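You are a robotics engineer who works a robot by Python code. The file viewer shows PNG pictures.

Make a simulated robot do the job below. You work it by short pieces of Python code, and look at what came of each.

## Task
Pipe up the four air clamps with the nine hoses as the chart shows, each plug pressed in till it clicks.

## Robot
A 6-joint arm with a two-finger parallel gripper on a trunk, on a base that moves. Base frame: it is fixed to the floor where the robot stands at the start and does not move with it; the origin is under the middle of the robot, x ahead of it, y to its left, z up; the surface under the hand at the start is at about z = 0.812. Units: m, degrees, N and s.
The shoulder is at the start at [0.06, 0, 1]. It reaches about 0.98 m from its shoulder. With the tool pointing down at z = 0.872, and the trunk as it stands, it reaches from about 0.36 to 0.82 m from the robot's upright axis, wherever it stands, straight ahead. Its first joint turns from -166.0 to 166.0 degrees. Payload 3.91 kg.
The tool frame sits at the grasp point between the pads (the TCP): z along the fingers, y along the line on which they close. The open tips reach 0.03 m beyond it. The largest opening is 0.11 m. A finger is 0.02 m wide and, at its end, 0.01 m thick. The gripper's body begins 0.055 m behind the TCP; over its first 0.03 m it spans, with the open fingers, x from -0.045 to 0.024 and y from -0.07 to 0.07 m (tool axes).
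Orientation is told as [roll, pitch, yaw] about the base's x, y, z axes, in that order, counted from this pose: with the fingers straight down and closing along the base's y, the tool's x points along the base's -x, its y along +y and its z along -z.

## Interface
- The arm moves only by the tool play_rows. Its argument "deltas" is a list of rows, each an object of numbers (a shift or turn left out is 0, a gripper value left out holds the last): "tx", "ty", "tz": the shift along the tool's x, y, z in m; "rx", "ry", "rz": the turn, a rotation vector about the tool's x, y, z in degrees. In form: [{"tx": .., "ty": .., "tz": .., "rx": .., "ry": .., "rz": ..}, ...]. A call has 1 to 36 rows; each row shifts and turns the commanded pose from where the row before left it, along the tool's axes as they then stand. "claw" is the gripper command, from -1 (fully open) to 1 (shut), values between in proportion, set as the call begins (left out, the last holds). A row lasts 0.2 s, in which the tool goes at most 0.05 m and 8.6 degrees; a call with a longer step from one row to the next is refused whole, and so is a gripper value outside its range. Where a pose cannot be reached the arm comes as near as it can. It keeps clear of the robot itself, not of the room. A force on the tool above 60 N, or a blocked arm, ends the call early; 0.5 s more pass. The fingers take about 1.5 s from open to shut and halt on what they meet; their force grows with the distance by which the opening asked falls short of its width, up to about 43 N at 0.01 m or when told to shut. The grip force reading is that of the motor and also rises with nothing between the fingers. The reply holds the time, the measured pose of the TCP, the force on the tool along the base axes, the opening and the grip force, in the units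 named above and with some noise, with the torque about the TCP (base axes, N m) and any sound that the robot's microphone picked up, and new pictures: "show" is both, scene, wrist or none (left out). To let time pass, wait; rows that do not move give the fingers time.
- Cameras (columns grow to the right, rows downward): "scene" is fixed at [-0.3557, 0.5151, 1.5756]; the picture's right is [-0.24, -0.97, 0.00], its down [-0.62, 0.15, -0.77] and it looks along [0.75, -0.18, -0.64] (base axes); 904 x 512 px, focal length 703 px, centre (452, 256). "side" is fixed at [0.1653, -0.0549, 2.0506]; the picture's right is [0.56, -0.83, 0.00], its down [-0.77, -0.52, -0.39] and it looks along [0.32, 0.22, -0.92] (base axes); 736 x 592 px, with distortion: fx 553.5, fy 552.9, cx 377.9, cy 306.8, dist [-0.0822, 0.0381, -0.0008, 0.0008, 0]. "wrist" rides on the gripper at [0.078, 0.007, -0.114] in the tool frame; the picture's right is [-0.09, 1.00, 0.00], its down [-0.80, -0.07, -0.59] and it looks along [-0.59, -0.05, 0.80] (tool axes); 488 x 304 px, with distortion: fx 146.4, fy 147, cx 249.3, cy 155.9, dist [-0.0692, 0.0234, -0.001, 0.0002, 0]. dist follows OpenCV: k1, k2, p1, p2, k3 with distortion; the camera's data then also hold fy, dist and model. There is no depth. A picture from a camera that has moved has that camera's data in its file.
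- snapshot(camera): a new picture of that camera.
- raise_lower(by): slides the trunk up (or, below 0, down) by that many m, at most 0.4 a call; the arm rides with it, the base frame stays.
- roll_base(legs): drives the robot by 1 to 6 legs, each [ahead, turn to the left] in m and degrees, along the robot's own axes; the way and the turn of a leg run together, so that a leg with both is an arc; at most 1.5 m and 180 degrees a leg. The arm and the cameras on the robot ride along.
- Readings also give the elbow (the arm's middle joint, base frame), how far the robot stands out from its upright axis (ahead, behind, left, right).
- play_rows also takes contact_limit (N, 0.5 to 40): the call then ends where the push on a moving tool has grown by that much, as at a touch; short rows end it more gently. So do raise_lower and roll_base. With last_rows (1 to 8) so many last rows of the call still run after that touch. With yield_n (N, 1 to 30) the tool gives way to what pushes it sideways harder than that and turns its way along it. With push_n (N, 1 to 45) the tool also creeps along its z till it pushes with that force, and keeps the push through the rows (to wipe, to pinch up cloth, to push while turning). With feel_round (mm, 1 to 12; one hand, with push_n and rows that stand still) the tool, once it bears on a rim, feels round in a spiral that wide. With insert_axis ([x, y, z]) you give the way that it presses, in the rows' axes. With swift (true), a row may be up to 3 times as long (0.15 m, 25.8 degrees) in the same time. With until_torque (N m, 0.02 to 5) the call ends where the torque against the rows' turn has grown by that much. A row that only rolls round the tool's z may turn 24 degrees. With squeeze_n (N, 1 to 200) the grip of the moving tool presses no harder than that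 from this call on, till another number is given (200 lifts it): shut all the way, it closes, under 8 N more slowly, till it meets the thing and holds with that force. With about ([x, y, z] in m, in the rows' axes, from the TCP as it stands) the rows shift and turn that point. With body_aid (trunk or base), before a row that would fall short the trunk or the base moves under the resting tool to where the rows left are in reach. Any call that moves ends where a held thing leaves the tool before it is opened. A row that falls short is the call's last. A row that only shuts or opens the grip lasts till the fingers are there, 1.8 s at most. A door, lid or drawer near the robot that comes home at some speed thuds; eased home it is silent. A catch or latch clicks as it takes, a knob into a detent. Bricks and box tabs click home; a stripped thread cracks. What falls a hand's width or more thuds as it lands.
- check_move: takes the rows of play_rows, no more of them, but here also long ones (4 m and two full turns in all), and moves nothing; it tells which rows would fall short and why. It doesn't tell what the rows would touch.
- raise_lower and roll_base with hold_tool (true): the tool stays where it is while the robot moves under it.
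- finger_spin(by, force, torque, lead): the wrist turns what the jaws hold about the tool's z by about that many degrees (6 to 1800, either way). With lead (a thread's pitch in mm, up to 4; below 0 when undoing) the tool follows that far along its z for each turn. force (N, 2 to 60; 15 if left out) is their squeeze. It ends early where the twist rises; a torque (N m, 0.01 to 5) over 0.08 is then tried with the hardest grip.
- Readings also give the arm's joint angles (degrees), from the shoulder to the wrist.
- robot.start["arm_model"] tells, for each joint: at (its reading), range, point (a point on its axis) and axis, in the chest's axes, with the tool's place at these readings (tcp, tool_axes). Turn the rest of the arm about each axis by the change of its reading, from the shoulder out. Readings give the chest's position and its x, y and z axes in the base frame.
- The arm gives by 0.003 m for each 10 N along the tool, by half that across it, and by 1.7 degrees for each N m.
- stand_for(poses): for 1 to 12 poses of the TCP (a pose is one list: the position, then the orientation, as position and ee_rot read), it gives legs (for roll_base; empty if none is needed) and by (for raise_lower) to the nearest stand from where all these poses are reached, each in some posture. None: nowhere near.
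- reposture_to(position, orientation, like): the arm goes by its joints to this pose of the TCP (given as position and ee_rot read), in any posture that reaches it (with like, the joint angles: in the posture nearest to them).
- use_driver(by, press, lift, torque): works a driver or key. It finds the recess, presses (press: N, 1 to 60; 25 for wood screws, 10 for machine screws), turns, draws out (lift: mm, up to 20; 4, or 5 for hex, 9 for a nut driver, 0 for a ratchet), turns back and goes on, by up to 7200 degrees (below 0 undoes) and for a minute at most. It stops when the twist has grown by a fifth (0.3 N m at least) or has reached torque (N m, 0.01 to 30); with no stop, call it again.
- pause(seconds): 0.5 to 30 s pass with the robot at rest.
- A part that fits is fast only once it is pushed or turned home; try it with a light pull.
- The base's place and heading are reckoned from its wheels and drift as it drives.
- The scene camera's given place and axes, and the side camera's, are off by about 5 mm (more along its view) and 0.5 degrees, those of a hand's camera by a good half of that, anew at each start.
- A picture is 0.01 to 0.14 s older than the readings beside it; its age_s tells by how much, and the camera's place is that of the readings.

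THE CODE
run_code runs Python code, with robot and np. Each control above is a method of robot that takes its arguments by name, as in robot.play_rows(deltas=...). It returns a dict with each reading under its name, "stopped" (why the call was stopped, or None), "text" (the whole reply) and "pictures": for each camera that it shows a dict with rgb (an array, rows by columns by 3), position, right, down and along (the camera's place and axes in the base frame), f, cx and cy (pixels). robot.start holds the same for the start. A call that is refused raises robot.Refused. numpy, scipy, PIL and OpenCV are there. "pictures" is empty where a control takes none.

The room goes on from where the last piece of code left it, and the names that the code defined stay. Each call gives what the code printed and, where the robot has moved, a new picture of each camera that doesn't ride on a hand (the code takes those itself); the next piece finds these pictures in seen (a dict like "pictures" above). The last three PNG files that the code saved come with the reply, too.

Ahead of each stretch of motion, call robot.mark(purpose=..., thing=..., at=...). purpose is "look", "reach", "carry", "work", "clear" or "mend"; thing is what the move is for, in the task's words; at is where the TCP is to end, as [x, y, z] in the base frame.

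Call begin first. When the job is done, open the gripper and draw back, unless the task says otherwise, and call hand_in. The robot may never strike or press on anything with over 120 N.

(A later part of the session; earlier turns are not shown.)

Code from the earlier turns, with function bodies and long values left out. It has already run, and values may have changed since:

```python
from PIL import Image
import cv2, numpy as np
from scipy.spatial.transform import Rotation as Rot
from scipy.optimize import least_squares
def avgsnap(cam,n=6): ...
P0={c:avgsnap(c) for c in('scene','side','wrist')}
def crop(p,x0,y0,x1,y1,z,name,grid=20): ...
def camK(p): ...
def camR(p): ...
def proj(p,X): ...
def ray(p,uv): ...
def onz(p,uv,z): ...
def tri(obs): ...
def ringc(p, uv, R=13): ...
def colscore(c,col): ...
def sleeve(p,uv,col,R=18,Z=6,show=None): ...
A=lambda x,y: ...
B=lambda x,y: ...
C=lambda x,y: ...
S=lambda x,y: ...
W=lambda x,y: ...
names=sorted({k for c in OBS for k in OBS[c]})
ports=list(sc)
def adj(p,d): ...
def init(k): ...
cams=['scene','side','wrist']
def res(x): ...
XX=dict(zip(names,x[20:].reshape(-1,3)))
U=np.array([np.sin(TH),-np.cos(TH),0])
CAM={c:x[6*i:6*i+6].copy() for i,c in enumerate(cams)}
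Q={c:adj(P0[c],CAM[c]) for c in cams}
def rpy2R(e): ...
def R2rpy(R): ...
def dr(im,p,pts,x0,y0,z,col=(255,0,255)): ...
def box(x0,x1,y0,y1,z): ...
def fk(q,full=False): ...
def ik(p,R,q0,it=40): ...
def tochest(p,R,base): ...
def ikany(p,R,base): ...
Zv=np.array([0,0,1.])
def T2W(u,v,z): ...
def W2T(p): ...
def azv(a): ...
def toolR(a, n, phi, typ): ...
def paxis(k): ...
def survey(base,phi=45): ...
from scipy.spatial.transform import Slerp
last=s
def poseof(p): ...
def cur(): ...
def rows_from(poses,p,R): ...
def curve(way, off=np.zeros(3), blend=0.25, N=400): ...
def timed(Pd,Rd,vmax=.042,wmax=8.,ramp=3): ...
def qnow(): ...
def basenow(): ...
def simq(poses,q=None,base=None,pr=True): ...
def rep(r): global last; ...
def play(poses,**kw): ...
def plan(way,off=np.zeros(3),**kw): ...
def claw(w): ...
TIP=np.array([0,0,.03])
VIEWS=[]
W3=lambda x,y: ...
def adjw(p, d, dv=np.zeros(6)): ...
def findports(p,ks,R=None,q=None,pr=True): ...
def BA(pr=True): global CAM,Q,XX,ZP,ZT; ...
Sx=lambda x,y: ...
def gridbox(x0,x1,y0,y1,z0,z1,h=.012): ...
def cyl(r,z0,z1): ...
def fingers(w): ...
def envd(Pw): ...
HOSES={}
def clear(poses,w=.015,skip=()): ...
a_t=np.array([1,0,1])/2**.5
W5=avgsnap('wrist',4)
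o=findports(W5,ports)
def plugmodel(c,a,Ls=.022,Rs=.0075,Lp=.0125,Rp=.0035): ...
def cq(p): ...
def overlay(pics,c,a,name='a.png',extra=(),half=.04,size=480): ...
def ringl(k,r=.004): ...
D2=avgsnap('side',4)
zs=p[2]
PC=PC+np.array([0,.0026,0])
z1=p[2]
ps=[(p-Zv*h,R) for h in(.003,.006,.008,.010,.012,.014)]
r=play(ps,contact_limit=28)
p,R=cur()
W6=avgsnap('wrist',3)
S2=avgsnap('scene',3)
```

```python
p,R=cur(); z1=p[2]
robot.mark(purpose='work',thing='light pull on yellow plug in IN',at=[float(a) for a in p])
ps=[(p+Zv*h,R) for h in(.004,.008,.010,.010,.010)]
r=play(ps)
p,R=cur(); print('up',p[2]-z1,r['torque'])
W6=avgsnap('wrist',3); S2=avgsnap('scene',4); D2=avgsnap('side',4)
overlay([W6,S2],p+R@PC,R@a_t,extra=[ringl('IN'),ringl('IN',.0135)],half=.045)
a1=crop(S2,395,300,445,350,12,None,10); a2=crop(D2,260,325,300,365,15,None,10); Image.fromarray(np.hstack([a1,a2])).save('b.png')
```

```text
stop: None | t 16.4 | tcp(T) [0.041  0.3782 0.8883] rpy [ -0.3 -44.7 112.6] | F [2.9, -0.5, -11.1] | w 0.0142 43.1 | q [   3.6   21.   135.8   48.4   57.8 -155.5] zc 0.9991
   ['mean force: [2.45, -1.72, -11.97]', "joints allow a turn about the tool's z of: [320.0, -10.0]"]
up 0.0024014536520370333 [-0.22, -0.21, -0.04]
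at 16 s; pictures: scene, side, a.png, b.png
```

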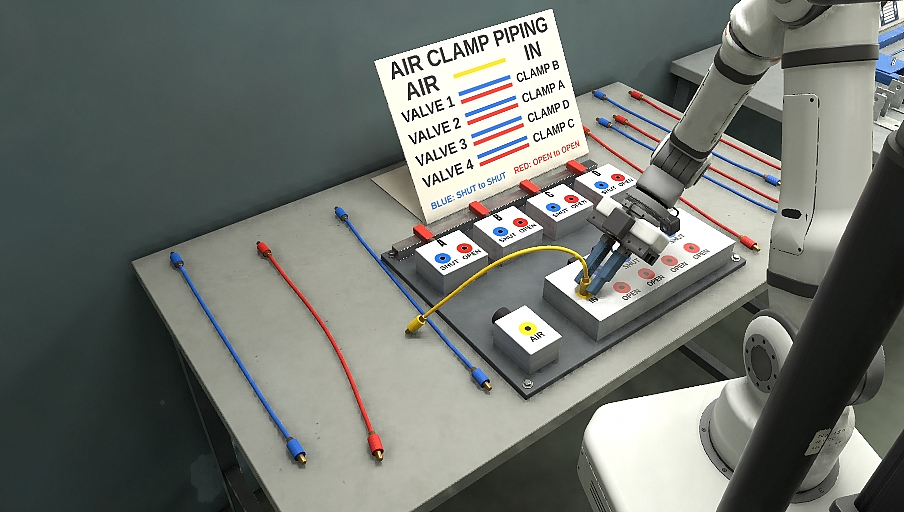

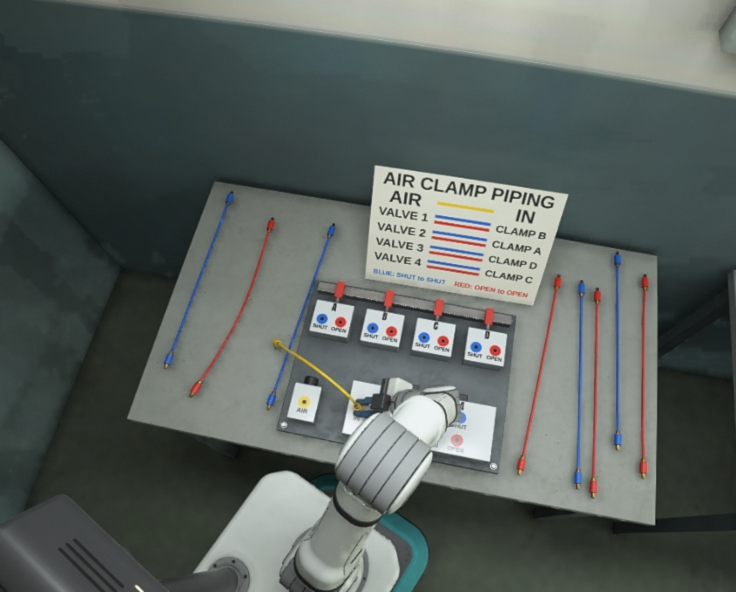

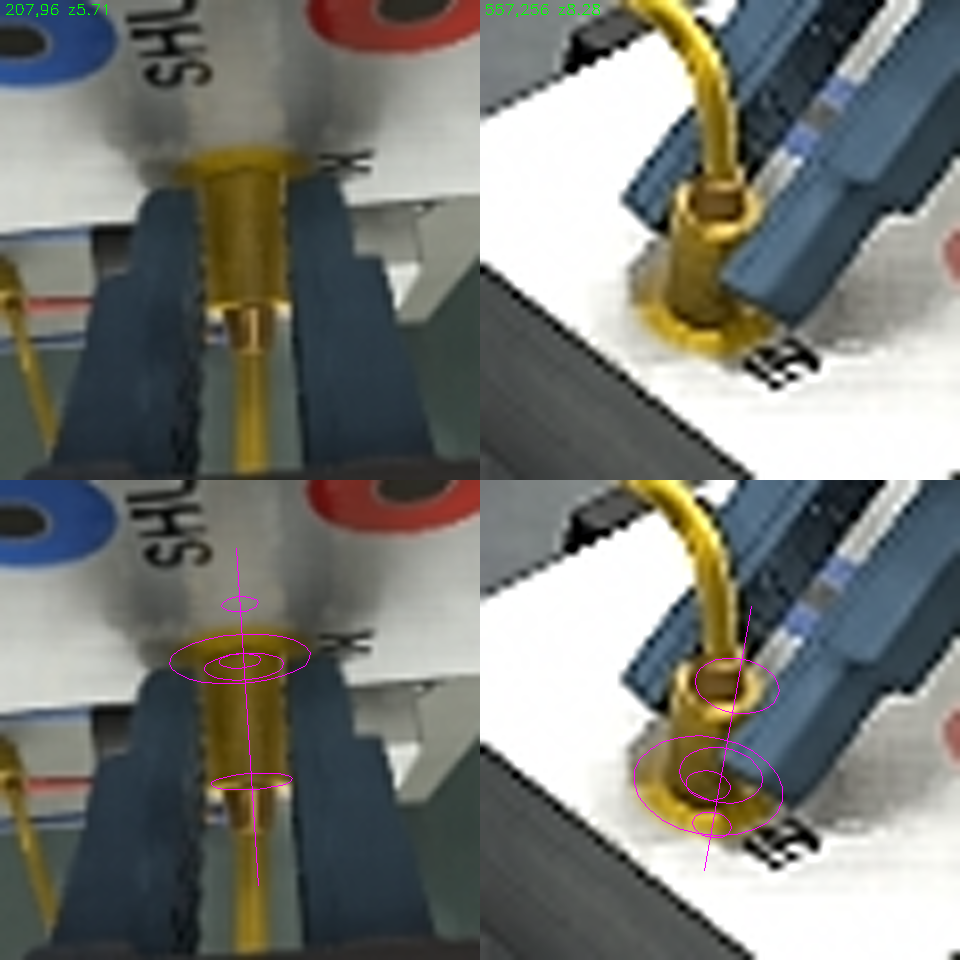

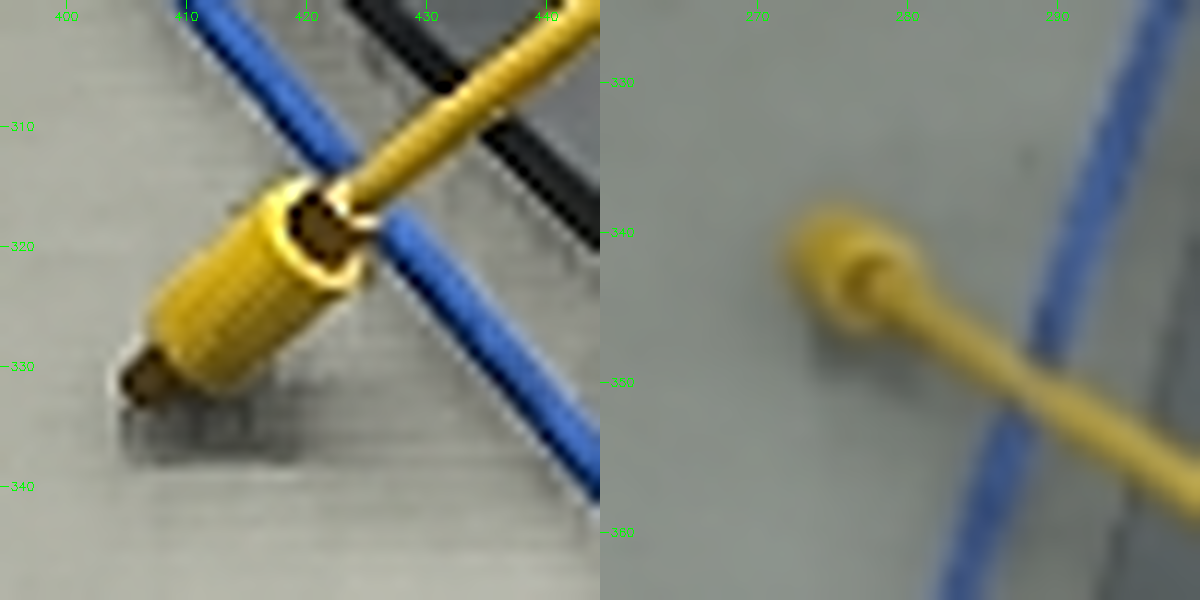

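```python
def mask(p,col,box=None,Z=1):
    im=p['rgb'].astype(np.float32)
    if box: im=im[box[1]:box[3],box[0]:box[2]]
    if Z>1: im=np.clip(cv2.resize(im,None,fx=Z,fy=Z,interpolation=cv2.INTER_CUBIC),0,255)
    r,g,b=im[...,0],im[...,1],im[...,2]
    if col=='b': sc_=(b-r)/(b+r+20); return np.clip((sc_-.05)/.28,0,1)*((b-g)/(b+g+20)>.04)
    if col=='r': sc_=(r-g)/(r+g+20); return np.clip((sc_-.03)/.28,0,1)*np.clip(1.6-(g-b)/(r-b+1e-3+5)*4,0,1)
    if col=='y': sc_=(np.minimum(r,g)-b)/(g+b+20); return np.clip((sc_-.08)/.32,0,1)
def cylhit(o,D,c,a,s0,s1,rad,soft):
    # soft coverage of rays by a finite cylinder, by the least signed distance along the ray; and its depth
    t0=D@(c+a*(s0+s1)/2-o); h=max(abs(s1-s0)/2,rad)*1.5
    ts=t0[:,None]+np.linspace(-h,h,25)[None]; P=o+D[:,None]*ts[...,None]-c
    s_=P@a; rr=np.sqrt(np.maximum((P*P).sum(-1)-s_*s_,0))
    d=np.maximum(rr-rad,np.maximum(s0-s_,s_-s1)); i=d.argmin(1); dm=d[np.arange(len(d)),i]
    ent=np.where((d<0).any(1),ts[np.arange(len(d)),(d<0).argmax(1)],ts[np.arange(len(d)),i])
    return 1/(1+np.exp(np.clip(dm/soft,-30,30))),ent
def fitplug(pics,c,a,col,ztip=None,hose=.045,pr=True,sa=30):
    data=[]
    for p in pics:
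        q=p if 'fixed' in p else cq(p); uv=proj(q,c)[0]; dist=(c-q['position'])@q['along']; mpp=dist/p['f']; h=int(.05/mpp)
        H,Wd=p['rgb'].shape[:2]; bx=(max(0,int(uv[0])-h),max(0,int(uv[1])-h),min(Wd,int(uv[0])+h),min(H,int(uv[1])+h))
        m=mask(p,col,bx); yy,xx=np.mgrid[bx[1]:bx[3],bx[0]:bx[2]]; D=ray(q,np.c_[xx.ravel(),yy.ravel()]); ok=np.ones(len(D),bool)
        if p['f']<200: ok=~handmask(p)[bx[1]:bx[3],bx[0]:bx[2]].ravel()
        data.append((q['position'],D[ok],m.ravel()[ok],mpp))
    a=a/np.linalg.norm(a); a0=a.copy(); c0=c.copy()
    for k,(softk,rw) in enumerate([(2.,.02),(.8,.014),(.4,.012)]):
        e1=np.cross(a,[.3,.5,.8]); e1/=np.linalg.norm(e1); e2=np.cross(a,e1); sel=[]
        for o,D,m,mpp in data:
            cov,_=cylhit(o,D,c,a,-hose+.008,.022,rw,1e-4); sel.append(cov>.5)
        def un(x): b=a+e1*x[3]*30+e2*x[4]*30; return c+x[:3],b/np.linalg.norm(b)
        def res(x):
            cc,aa=un(x); r=[]
            for (o,D,m,mpp),s_ in zip(data,sel):
                D=D[s_]; so_=mpp*softk
                cs,ts=cylhit(o,D,cc,aa,-.011,.011,.0075,so_); ch,th=cylhit(o,D,cc,aa,-hose-.01,-.019,.0028,so_)
                cf,tf=cylhit(o,D,cc,aa,-.019,-.011,.0045,so_); cp,tp=cylhit(o,D,cc,aa,.011,.0235,.0035,so_)
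                if col=='y': pred=np.maximum.reduce([cs,ch,cf*.8,cp*.8])
                else: pred=np.maximum(cs*(1-cf*(tf<ts))*(1-cp*(tp<ts)),ch*(1-cf*(tf<th)))
                r.append((pred-m[s_])*(1. if mpp>.0013 else .7))
            r.append((aa-a0)/np.radians(sa))
            if ztip is not None: r.append([(min(cc[2]+.0225*aa[2]-.003*np.hypot(*aa[:2]),cc[2]+.011*aa[2]-.0075*np.hypot(*aa[:2]))-ztip)/.0005])
            return np.concatenate(r)
        so=least_squares(res,np.zeros(5),x_scale=.001,diff_step=None,jac=lambda x:np.stack([(res(x+e*2e-4)-res(x-e*2e-4))/4e-4 for e in np.eye(5)],1),loss='soft_l1',f_scale=.5,max_nfev=25)
        c,a=un(so.x)
    at=W2T(a)
    if pr: print('plug',W2T(c),'az',round(np.degrees(np.arctan2(at[1],at[0])),1),'down',round(np.degrees(np.arcsin(-at[2])),1),'lowest',round(min(c[2]+.0225*a[2]-.003*np.hypot(*a[:2]),c[2]+.011*a[2]-.0075*np.hypot(*a[:2])),4),'cost',round(so.cost,1))
    return c,a
def handmask(p):
    m=np.zeros(p['rgb'].shape[:2],np.uint8); w=p.get('w',last['grip_width']); _,R=poseof(p); t,_=poseof(p); q=adjw(p,CAM['wrist'])
    cv2.fillPoly(m,[np.array([[146,182],[356,169],[384,203],[488,330],[40,330],[120,218]],np.int32)],1)
    F=fingers(w); F[:,1]+=.0026
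    for sg in(1,-1):
        uv=proj(q,t+F[sg*(F[:,1]-.0026)>0]@R.T); cv2.fillConvexPoly(m,cv2.convexHull(uv.round().astype(np.int32)),1)
    return m>0
b_,e=tri([(cq(S2),(420.8,318.8)),(cq(D2),(277.3,343.3))]); t_=onz(cq(S2),(406.5,331.3),.803); print(W2T(b_),e,W2T(t_),np.linalg.norm(b_-t_))
a=(t_-b_)/np.linalg.norm(t_-b_)
c,a=fitplug([S2,D2],b_+.011*a,a,'y')
overlay([S2,D2,W6],c,a)
```

```text
[-0.2003  0.4961  0.8304] [array([-0.3, -0.2]), array([0.1, 0.2])] [-0.2177  0.5092  0.803 ] 0.03505140154480464
plug [-0.2058  0.5016  0.8183] az 143.5 down 49.9 lowest 0.7992 cost 6.0
at 16 s; pictures: a.png
```

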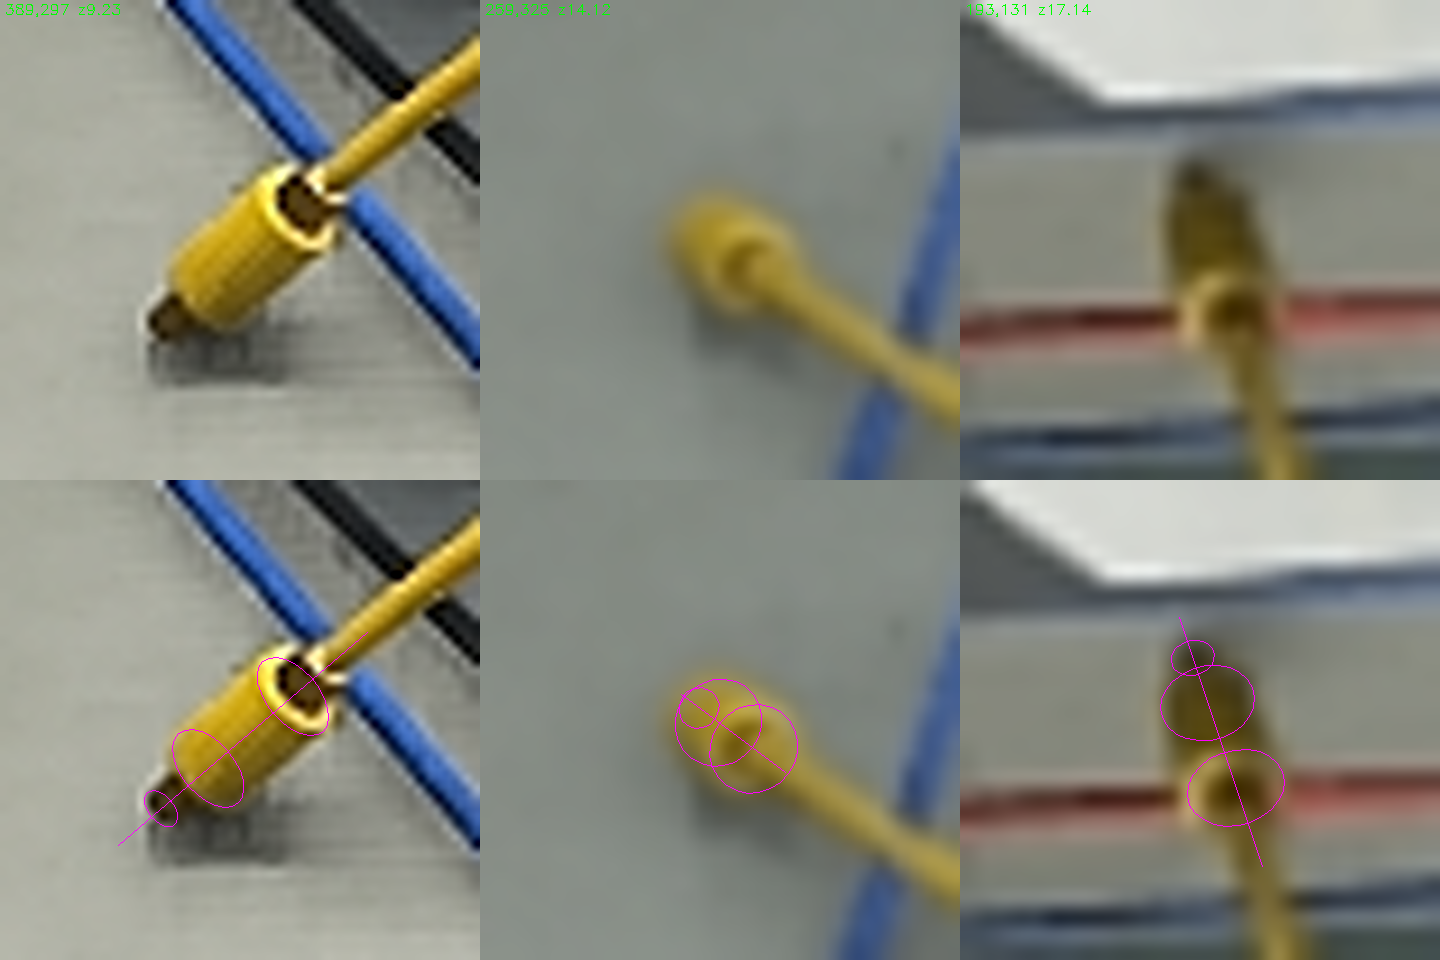

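```python
from scipy.ndimage import distance_transform_edt, map_coordinates
from scipy.interpolate import BSpline
def fithose(pics,c1,a1,c2,a2,col,L,init=None,wimg=1.,pr=True):
    p1,p2=c1-a1*.019,c2-a2*.019; n=10; N=60
    kn=np.r_[[0]*3,np.linspace(0,1,n-2),[1]*3]; Bm=BSpline.design_matrix(np.linspace(0,1,N),kn,3).toarray(); h=L/(n-3)/3
    def pts(x): return Bm@np.vstack([p1,p1-a1*h,x.reshape(-1,3),p2-a2*h,p2])
    t=np.linspace(0,1,n)[2:-2,None]; k=L*.42
    x0=((1-t)**3*p1+3*t*(1-t)**2*(p1-a1*k)+3*t*t*(1-t)*(p2-a2*k)+t**3*p2).ravel()
    if init is not None: x0=np.linalg.lstsq(Bm,np.array([np.interp(np.linspace(0,1,N),np.linspace(0,1,len(init)),init[:,i]) for i in range(3)]).T,rcond=None)[0][2:-2].ravel()
    DT=[(cq(p),distance_transform_edt(mask(p,col)<.55)) for p in pics]
    def res(x,wi):
        P=pts(x); r=[(np.linalg.norm(np.diff(P,axis=0),axis=1)-L/(N-1))/.0004,np.diff(P,2,axis=0).ravel()/.0012,np.minimum(P[:,2]-.803,0)/.001]
        if wi:
            for q,dt in DT:
                uv=proj(q,P); d=map_coordinates(dt,[uv[:,1],uv[:,0]],order=1,mode='nearest'); r.append(wimg*np.sqrt(np.log1p((d/wi)**2)+1e-9))
        return np.concatenate(r)
    x=x0
    for wi in ((0,10,3) if init is None else (8,3)): x=least_squares(res,x,args=(wi,),x_scale=.01,max_nfev=40).x
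    P=pts(x)
    if pr: print('apex',W2T(P[P[:,2].argmax()]),'len',round(np.linalg.norm(np.diff(P,axis=0),axis=1).sum(),3))
    return P
def showh(pics,name='a.png',boxes={'scene':(300,110,820,440),'side':(230,230,620,520)},extra=()):
    ims=[]
    for p in pics:
        b=boxes['scene' if p['f']>700 else 'side']; z=700/(b[3]-b[1]); im=cv2.resize(p['rgb'][b[1]:b[3],b[0]:b[2]],None,fx=z,fy=z,interpolation=cv2.INTER_CUBIC)[:700]
        for P in list(HOSES.values())+list(extra): dr(im,cq(p),P,b[0],b[1],z,(0,255,0))
        ims.append(im)
    Image.fromarray(np.hstack(ims)).save(name)
def seat(k): return XX[k]+.0115*Zv
LY=.335; LH=.423
HOSES['y']=fithose([S2,D2],seat('IN'),-Zv,c,a,'y',LY); showh([S2,D2])
cy,ay=c,a
def PCof(typ,phi=45,back=.002):
    R=toolR(-Zv,U,phi,typ); at=R.T@-Zv; return TIP-back*at+np.array([0,.0026,0]),at
PCT,aT=PCof('T')
Rg=toolR(a,Zv,45,'T'); p,R=cur(); c0=p+R@PC; SL=Slerp([0,1],Rot.from_matrix([R,Rg]))
ps=plan([(c0+.04*U+.04*Zv,R),(T2W(-.02,.41,1.0),SL(.35).as_matrix()),(T2W(-.17,.48,.98),SL(.85).as_matrix()),(c-.04*Rg[:,2],Rg)],PC)
qq=simq(ps); clear(ps,.036); print(robot.check_move(deltas=rows_from(ps,*cur()))['text'])
Ri=toolR(-Zv,azv(195),45,'T')
ps2=timed(*curve([(c,Rg),(c+.07*Zv,Rg),(seat('AIR')+.06*Zv,Ri),(seat('AIR'),Ri)],PCT)); simq(ps2,qq[-1]); clear(ps2,skip='y')
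```

```text
apex [-0.0541  0.4095  0.9595] len 0.335
n 14 q end [-51.  30. 105.  -3.  49. -24.] min [ -51.    0.  105.   -3.   49. -155.] max [  7.  30. 135.  47.  63. -24.] step [ 9.  6.  6.  8.  3. 17.] margin 12 err 0.0
clear {'body': (0.0623, 'valve', 0), 'cam': (0.0474, 'valve', 0), 'wrist': (0.0947, 'valve', 0), 'fing': (0.0118, 'valve', 0)} hoses {'y': (0.017, 'fing', 0)}
every row is in reach
n 13 q end [-69.  24. 130. -43.  62. -25.] min [-69.  18. 105. -43.  46. -31.] max [-51.  33. 130.  -3.  67. -23.] step [3. 3. 4. 5. 5. 3.] margin 17 err 0.0
clear {'body': (0.0631, 'AIR', 12), 'cam': (0.1087, 'AIR', 0), 'wrist': (0.1246, 'AIR', 12), 'fing': (0.0033, 'AIR', 12)} hoses {}
at 16 s; pictures: scene, side
```

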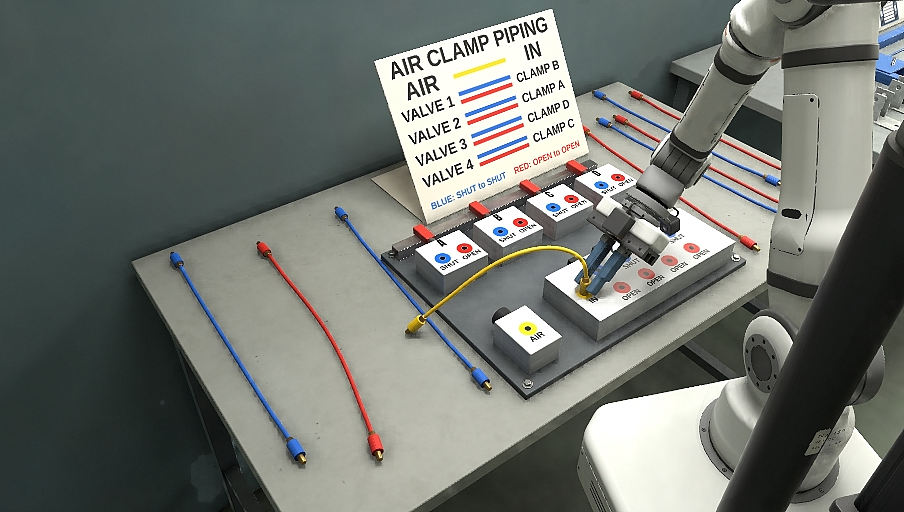

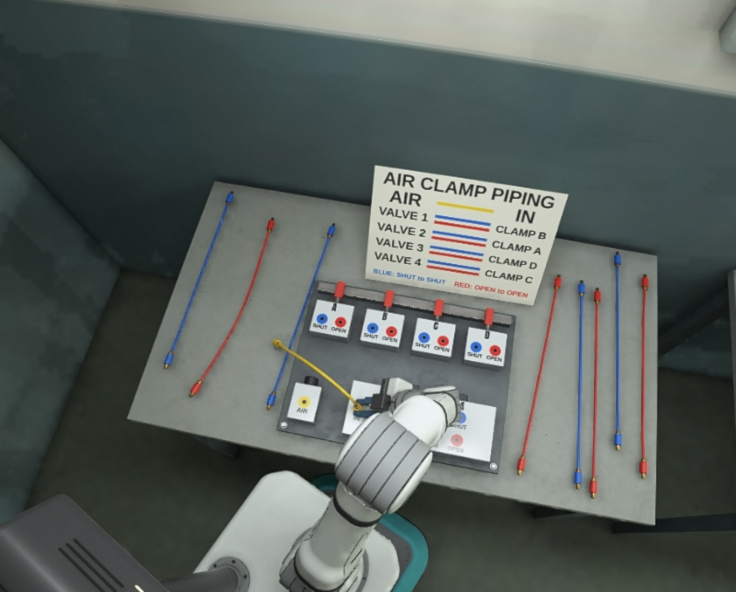

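```python
def relrows(dz=.0035,n=3):
    p,R=cur(); t=R.T@(-Zv*dz); return [dict(tx=float(t[0]),ty=float(t[1]),tz=float(t[2]))]+[{}]*(n-1)
def release_then(ps,w,nxt,at,purpose='reach'):
    p,R=cur(); rows=rows_from(ps,p,R)
    robot.mark(purpose='clear',thing='let go of the seated plug',at=[float(x_) for x_ in p])
    robot.play_rows(deltas=relrows(n=2),claw=claw(w))
    robot.mark(purpose=purpose,thing=nxt,at=[float(x_) for x_ in at])
    return rep(robot.play_rows(deltas=rows))
r=release_then(ps,.036,'yellow hose, second plug',cy-Rg@PCT)
def shots(n=3):
    global Wp,Sp,Dp
    Wp=avgsnap('wrist',n); Wp['w']=last['grip_width']; Sp=avgsnap('scene',n); Dp=avgsnap('side',n)
shots()
c1,a1=fitplug([Sp,Dp,Wp],cy,ay,'y'); overlay([Sp,Dp,Wp],c1,a1)
crop(Wp,0,0,488,304,3,'b.png')
o=findports(Wp,ports)
```

```text
stop: None | t 20.6 | tcp(T) [-0.21    0.5035  0.8874] rpy [ 0.3  4.5 76.7] | F [0.3, 0.4, -0.1] | w 0.0355 0.0 | q [-51.1  30.  105.   -2.1  49.2 -24.3] zc 1.0005
   ["joints allow a turn about the tool's z of: [190.0, -140.0]"]
plug [-0.205   0.5024  0.8168] az 145.1 down 49.6 lowest 0.7978 cost 22.1
As [-2.09 -1.7 ] [20.7 31.2] [21.8 32.4] True
Ao [-2.86 -2.46] [23.7 46.7] [24.6 47.2] True
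at 21 s; pictures: scene, side, a.png, b.png
```

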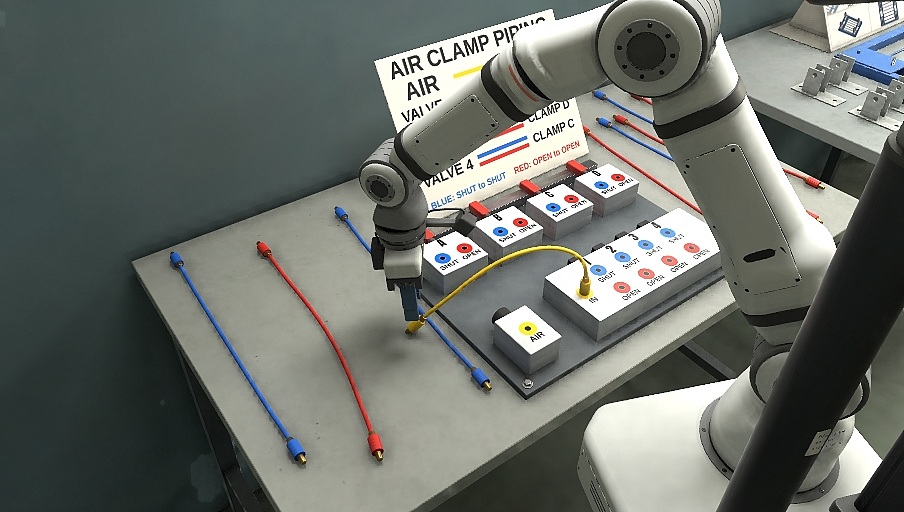

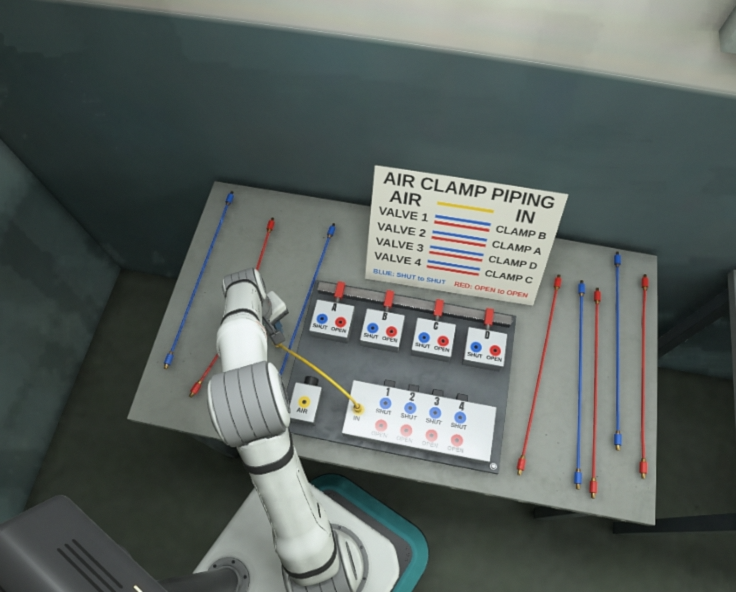

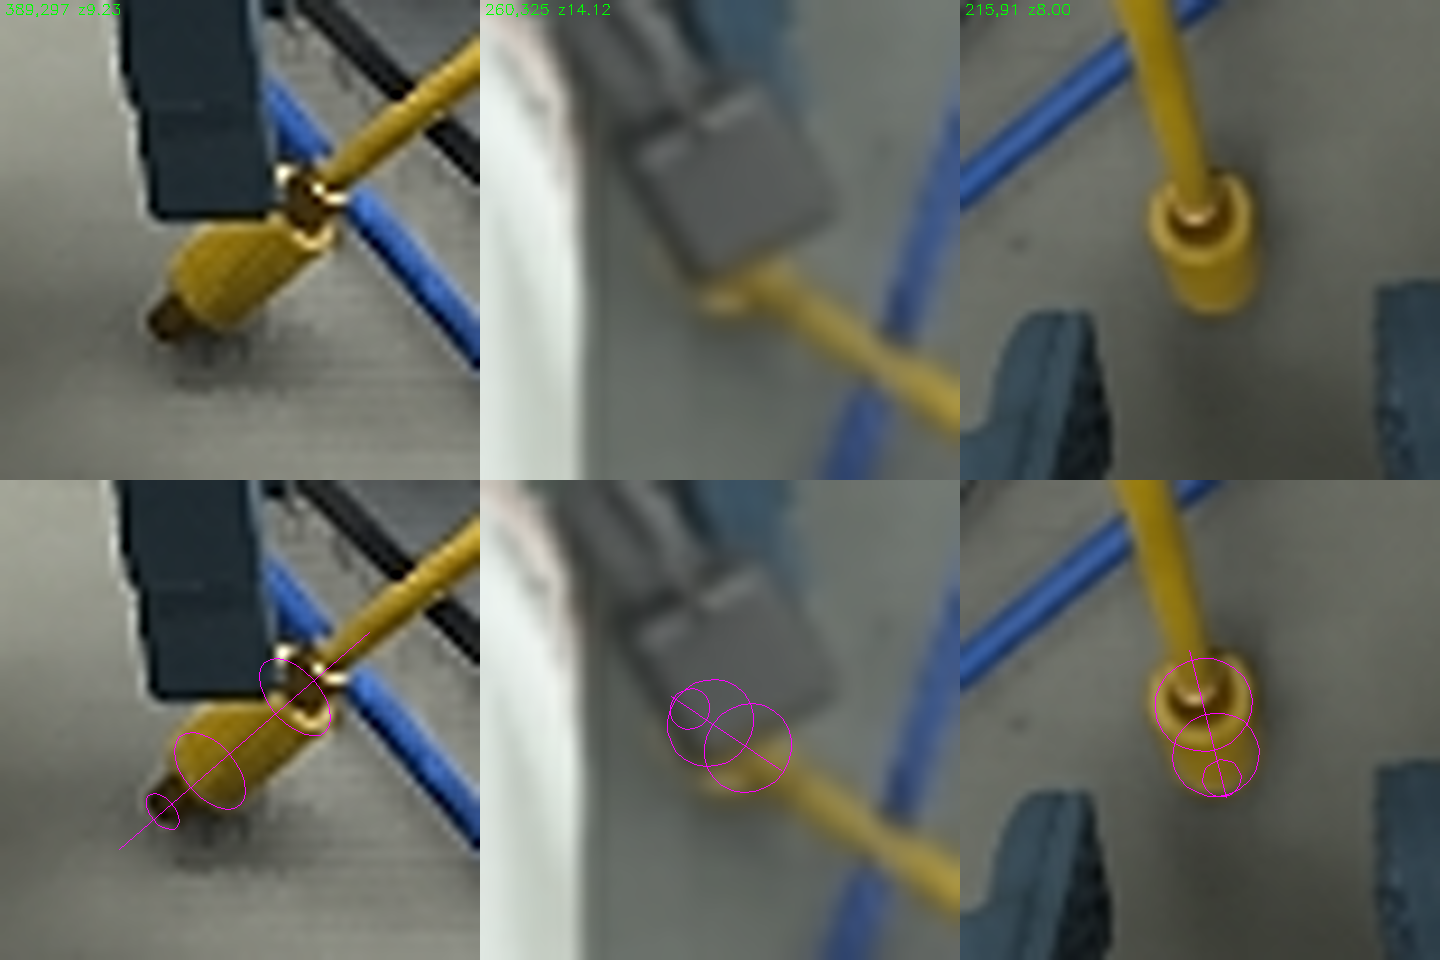

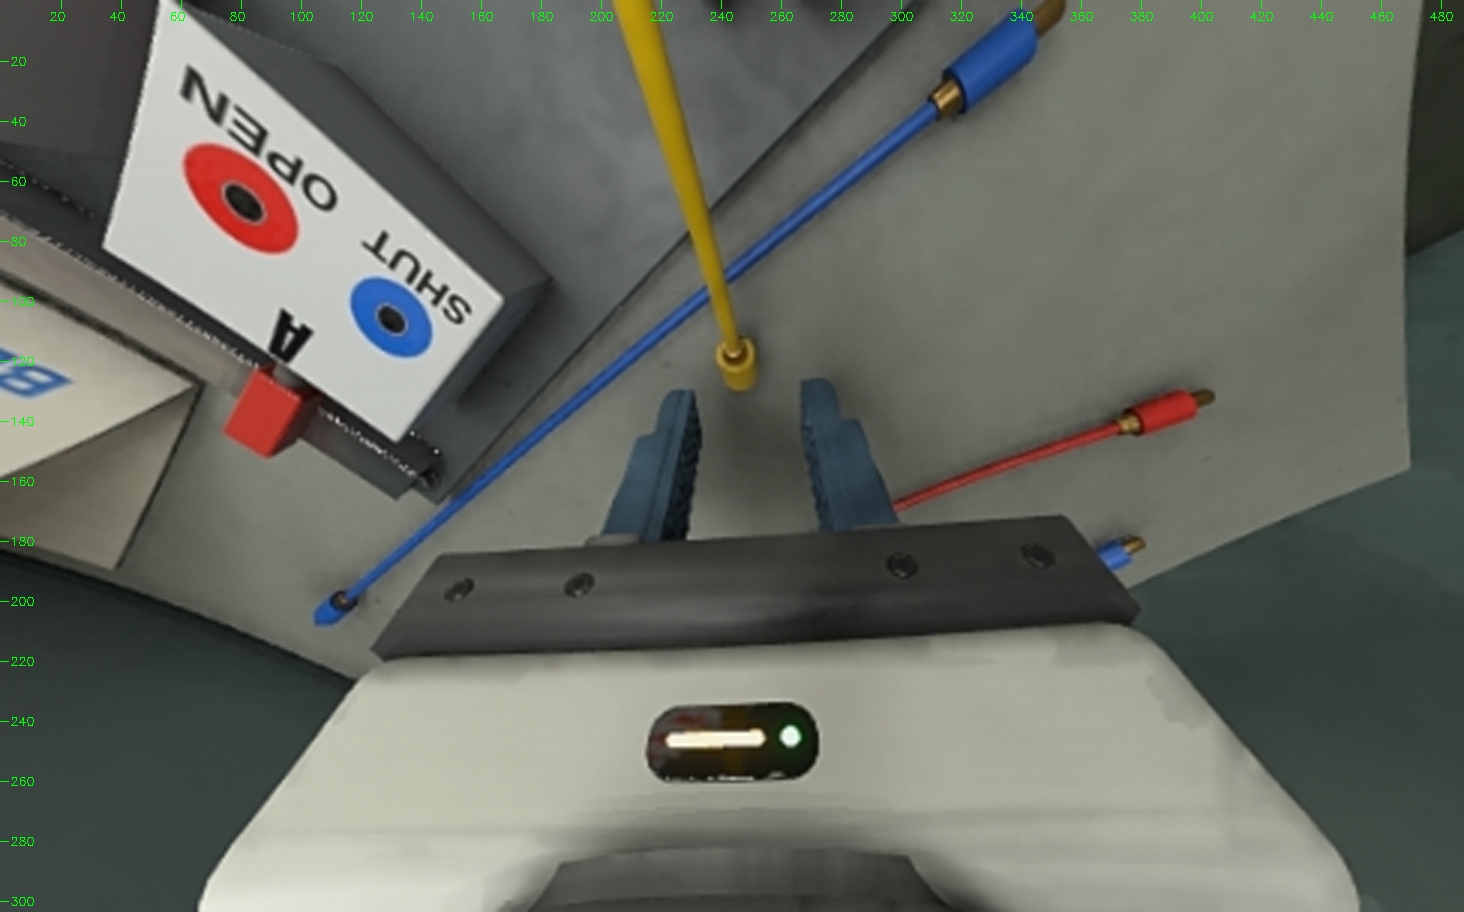

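```python
def findports(p,ks,q=None,pr=True,tol=.6):
    q=q or cq(p); o={}; hm=handmask(p) if p['f']<200 else None
    for k in ks:
        H,Wd=p['rgb'].shape[:2]; d=XX[k]-q['position']
        if d@q['along']<.03 or d@q['along']<.42*np.linalg.norm(d): continue
        uv=proj(q,XX[k])[0]
        t=np.linspace(0,2*np.pi,24,endpoint=False); ring=proj(q,XX[k]+.013*np.c_[np.cos(t),np.sin(t),0*t])
        if ring[:,0].min()<2 or ring[:,1].min()<2 or ring[:,0].max()>Wd-3 or ring[:,1].max()>H-3: continue
        if hm is not None and hm[ring[:,1].round().astype(int),ring[:,0].round().astype(int)].any(): continue
        e0=cv2.fitEllipse(ring.astype(np.float32)); rr=max(e0[1])/2
        if min(e0[1])<3.5: continue
        try: e,ax=ringc(p,uv,int(rr*1.5+2))
        except Exception as ex: continue
        ok=np.all(np.abs(np.sort(ax)-np.sort(e0[1]))<.08*np.sort(e0[1])+.7) and np.linalg.norm(e-e0[0])<rr*tol
        if pr: print(k,np.round(e-e0[0],2),np.round(ax,1),np.round(e0[1],1),ok)
        if ok: o[k]=e-(np.array(e0[0])-uv)
    return o
VIEWS.append(dict(cam='wrist',p=Wp,obs=findports(Wp,ports)))
VIEWS[-1]['obs']['b2n']=sleeve(Wp,W3(992,64),'b',R=26) 
for v in VIEWS:
    if v['cam']=='wrist':
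        for k in ('r1n','b1n','b2n','r1f','b2f'): v['obs'].pop(k,None)
def BA(pr=True):
    global XX,CAM,Q,ZP,ZT
    wv=[v for v in VIEWS if v['cam']=='wrist']; nw=len(wv); n0=20+6*nw
    def res(x):
        r=[(x[19]-.8003)/.0006,(x[13]+.0012)/.0003];X=x[n0:].reshape(-1,3); zp,zt=x[18:20]; j=0
        for i,c in enumerate(cams):
            d=x[6*i:6*i+6]; f=.6 if c=='wrist' else 1
            r+=list(d[:3]/(.005*f))+list(d[3:]/np.radians(.4*f))
        for v in VIEWS:
            i=cams.index(v['cam']); d=x[6*i:6*i+6]
            if v['cam']=='wrist':
                dv=x[20+6*j:26+6*j]; j+=1; q=adjw(v['p'],d,dv); r+=list(dv[:3]/.001)+list(dv[3:]/np.radians(.2))
            else: q=adj(v['p'],d)
            ks=list(v['obs']); e=proj(q,X[[names.index(k) for k in ks]])-np.array([v['obs'][k] for k in ks]); v['e']=e
            sg=np.array([.2 if k in ports else .7 for k in ks]); r+=list((e/sg[:,None]).ravel())
        for k,p in zip(names,X):
            if k in ports: r.append((p[2]-zp)/.0001)
            elif k[0]=='T': r.append((p[2]-zt)/.0003)
            elif k[0] in 'bry': r.append((p[2]-zt-.0075)/.0005)
        return np.array(r)
    x0=np.r_[np.concatenate([CAM[c] for c in cams]),ZP,ZT,np.zeros(6*nw),np.array([XX[k] for k in names]).ravel()]
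    so=least_squares(res,x0,loss='soft_l1',x_scale=.001); x=so.x; res(x)
    CAM={c:x[6*i:6*i+6].copy() for i,c in enumerate(cams)}; Q={c:adj(P0[c],CAM[c]) for c in cams[:2]}
    XX=dict(zip(names,x[n0:].reshape(-1,3))); ZP,ZT=x[18:20]
    if pr:
        print(so.cost,len(so.fun)); print(x[:18].reshape(3,6)*[1e3,1e3,1e3,57.3,57.3,57.3],'zp,zt',x[18:20])
        print(x[20:n0].reshape(-1,6)*[1e3,1e3,1e3,57.3,57.3,57.3]); print([round(float(np.sqrt((v['e']**2).mean())),2) for v in VIEWS])
BA()
for k in ports: print(k,W2T(XX[k]),end=';')
```

```text
As [-2.11 -1.75] [20.7 31.2] [21.  31.2] True
Ao [-2.95 -2.57] [23.7 46.7] [23.7 45.4] True
26.814904467344036 334
[[-3.5087  1.3299  1.6033 -0.7097 -0.1363  0.154 ]
 [-3.1394 -1.8736 -0.5187  0.2713 -0.226   0.0472]
 [-1.911  -1.023   4.7277  0.0405 -0.1091  0.031 ]] zp,zt [0.8568 0.8009]
[[ 1.0169  0.5892 -0.3774 -0.0316 -0.0982 -0.0111]
 [-0.1568 -0.2609  0.3807 -0.0581  0.0644 -0.0027]
 [ 0.861   0.2861 -0.1839  0.0333 -0.0774  0.0088]
 [-0.535  -1.8346 -1.0562 -0.013   0.0173 -0.0734]
 [-0.6049  0.3941 -0.309   0.0066  0.0679  0.0634]]
[0.3, 0.23, 0.19, 0.3, 0.31, 0.08, 0.05]
As [-0.1061  0.5701  0.8568];Ao [-0.062   0.5703  0.8567];Bs [0.0138 0.5701 0.8568];Bo [0.0579 0.57   0.8568];Cs [0.1339 0.57   0.8568];Co [0.1779 0.5701 0.8568];Ds [0.254  0.5701 0.8568];Do [0.298  0.57   0.8568];1s [0.0758 0.4033 0.8567];2s [0.1309 0.4033 0.8568];3s [0.1859 0.4031 0.8568];4s [0.241  0.4032 0.8568];1o [0.0759 0.3532 0.8568];2o [0.131  0.3535 0.8568];3o [0.1858 0.3532 0.8568];4o [0.2411 0.3533 0.8568];IN [0.0207 0.3782 0.8568];AIR [-0.0994  0.3711  0.8568];
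at 21 s; pictures: none, as the robot has not moved
```

```python
ODO=np.zeros(3)  # board-frame correction of the odometry: dx, dy, dheading
def odo(p):
    q=dict(p); Rz=Rot.from_euler('z',ODO[2]).as_matrix()
    q['position']=Rz@p['position']+[ODO[0],ODO[1],0]
    for k in('right','down','along'): q[k]=Rz@p[k]
    return q
def cq(p):
    if 'fixed' in p: return p
    return adjw(odo(p),CAM['wrist']) if p['f']<200 else adj(p,CAM['scene' if p['f']>700 else 'side'])
def cur(): return poseof(odo(robot.snapshot(camera='wrist')['pictures']['wrist']))
def basenow():
    c=np.array(last['chest position']); a=last['chest axes'][0]; c=Rot.from_euler('z',ODO[2]).as_matrix()@c+[ODO[0],ODO[1],0]
    return (c[0],c[1],np.degrees(np.arctan2(a[1],a[0])+ODO[2]),c[2])
def handmask(p):
    m=np.zeros(p['rgb'].shape[:2],np.uint8); w=p.get('w',last['grip_width']); q=adjw(P0['wrist'],CAM['wrist']); t,R=poseof(P0['wrist'])
    cv2.fillPoly(m,[np.array([[146,182],[356,169],[384,203],[488,330],[40,330],[120,218]],np.int32)],1)
    F=fingers(w)
    for sg in(1,-1):
        uv=proj(q,t+F[sg*F[:,1]>0]@R.T); cv2.fillConvexPoly(m,cv2.convexHull(uv.round().astype(np.int32)),1)
    return m>0
USED=set(['IN'])
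def locate(p,pr=True,ks=None):
    # true pose of the hand, from the rings that the wrist picture shows
    q0=cq(p); o=findports(p,ks or [k for k in ports if k not in USED],pr=False); t,R=poseof(odo(p)); d=np.zeros(6)
    def mk(d):
        Rd=Rot.from_rotvec(d[3:]).as_matrix(); q=adj(q0,np.r_[0,0,0,d[3:]]); q['position']=t+d[:3]+Rd@(q0['position']-t); return q
    if o:
        X=np.array([XX[k] for k in o]); uv=np.array(list(o.values()))
        so=least_squares(lambda d:np.r_[d[:3]/.0012,d[3:]/np.radians(.12),(proj(mk(d),X)-uv).ravel()/.2],d,x_scale=.001,loss='soft_l1'); d=so.x
        if pr: print('rings',list(o),'d(T) mm',np.round(W2T(d[:3])*1e3,1),'deg',np.round(np.degrees(d[3:]),2),'res',np.round(np.abs(proj(mk(d),X)-uv).max(),2))
    elif pr: print('no rings')
    q=mk(d); q['fixed']=True
    return q,t+d[:3],Rot.from_rotvec(d[3:]).as_matrix()@R
def PCof(typ,phi=45,back=.002,deep=0.):
    R=toolR(-Zv,U,phi,typ); at=R.T@-Zv; nt=R.T@U; return TIP-back*at+deep*nt,at,nt
Wq,p,R=locate(Wp)
c1,a1=fitplug([S2,D2,Wq],cy,ay,'y'); overlay([Sp,Wq],c1,a1)
PCT,aT,nT=PCof('T',deep=.003)
Rg=toolR(a1,Zv,45,'T')
ps=timed(*curve([(p+R@PCT,R),(c1,Rg)],PCT),vmax=.015,ramp=2); print(len(ps),W2T(c1-(p+R@PCT))); clear(ps,.036)
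```

```text
rings ['As', 'Ao'] d(T) mm [-0.8 -0.6 -0.4] deg [-0.    0.01  0.01] res 0.08
plug [-0.2038  0.5033  0.8196] az 145.6 down 48.9 lowest 0.8007 cost 7.9
5 [ 0.0061  0.0013 -0.0409]
clear {'body': (0.0529, 'A', 4), 'cam': (0.0963, 'AIR', 4), 'wrist': (0.1172, 'A', 4), 'fing': (0.0151, 'table', 4)} hoses {'y': (0.015, 'fing', 4)}
at 21 s; pictures: a.png
```

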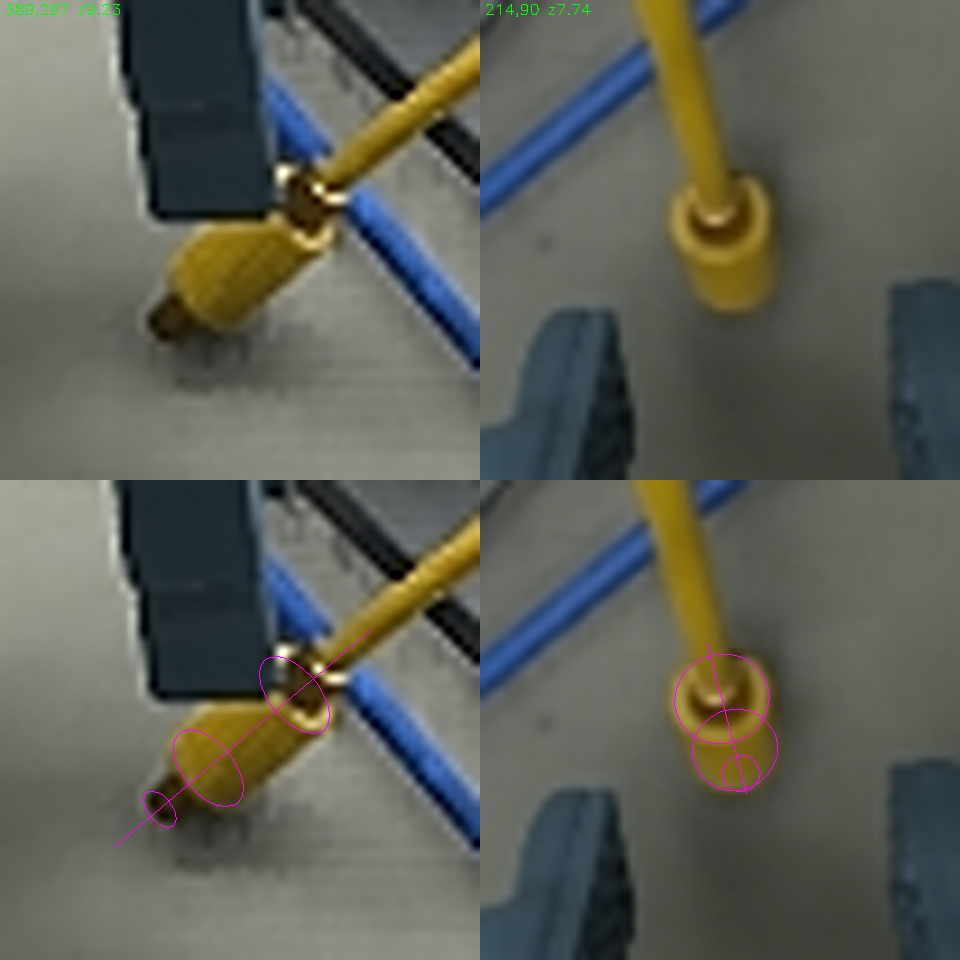

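```python
def playfrom(ps,p,R,**kw): return rep(robot.play_rows(deltas=rows_from(ps,p,R),**kw))
robot.mark(purpose='reach',thing='yellow hose, second plug',at=[float(x_) for x_ in ps[-1][0]])
playfrom(ps,p,R)
shots(); Wq,p,R=locate(Wp); print('plug in tool',R.T@(c1-p)-PCT)
overlay([Sp,Wq],c1,a1,'a.png')
e=R.T@(c1-p)-PCT
if np.abs(e).max()<.003:
    rep(robot.play_rows(deltas=[{}],claw=1)); shots(); Wq,p,R=locate(Wp); overlay([Sp,Wq],p+R@PCT,R@aT,'b.png')
```

```text
stop: None | t 22.0 | tcp(T) [-0.2021  0.5049  0.8469] rpy [ 0.1  4.  78. ] | F [-0.1, 0.6, 0.0] | w 0.0355 0.1 | q [-50.1  33.4 107.   -2.4  43.2 -26.2] zc 1.0005
   ["joints allow a turn about the tool's z of: [190.0, -140.0]"]
rings ['As'] d(T) mm [-0.3 -0.3 -0.5] deg [ 0.    0.01 -0.  ] res 0.01
plug in tool [-0.0016  0.0017  0.0003]
stop: None | t 22.7 | tcp(T) [-0.2022  0.505   0.8465] rpy [ 0.1  4.  78. ] | F [-0.7, 0.5, 0.2] | w 0.0145 43.0 | q [-50.1  33.5 107.   -2.4  43.2 -26.1] zc 1.0004
   ['mean force: [-0.01, -0.22, -0.32]', "joints allow a turn about the tool's z of: [190.0, -140.0]"]
rings ['As'] d(T) mm [-0.2 -0.3 -0.4] deg [ 0.    0.01 -0.  ] res 0.01
at 23 s; pictures: scene, side, a.png, b.png
```

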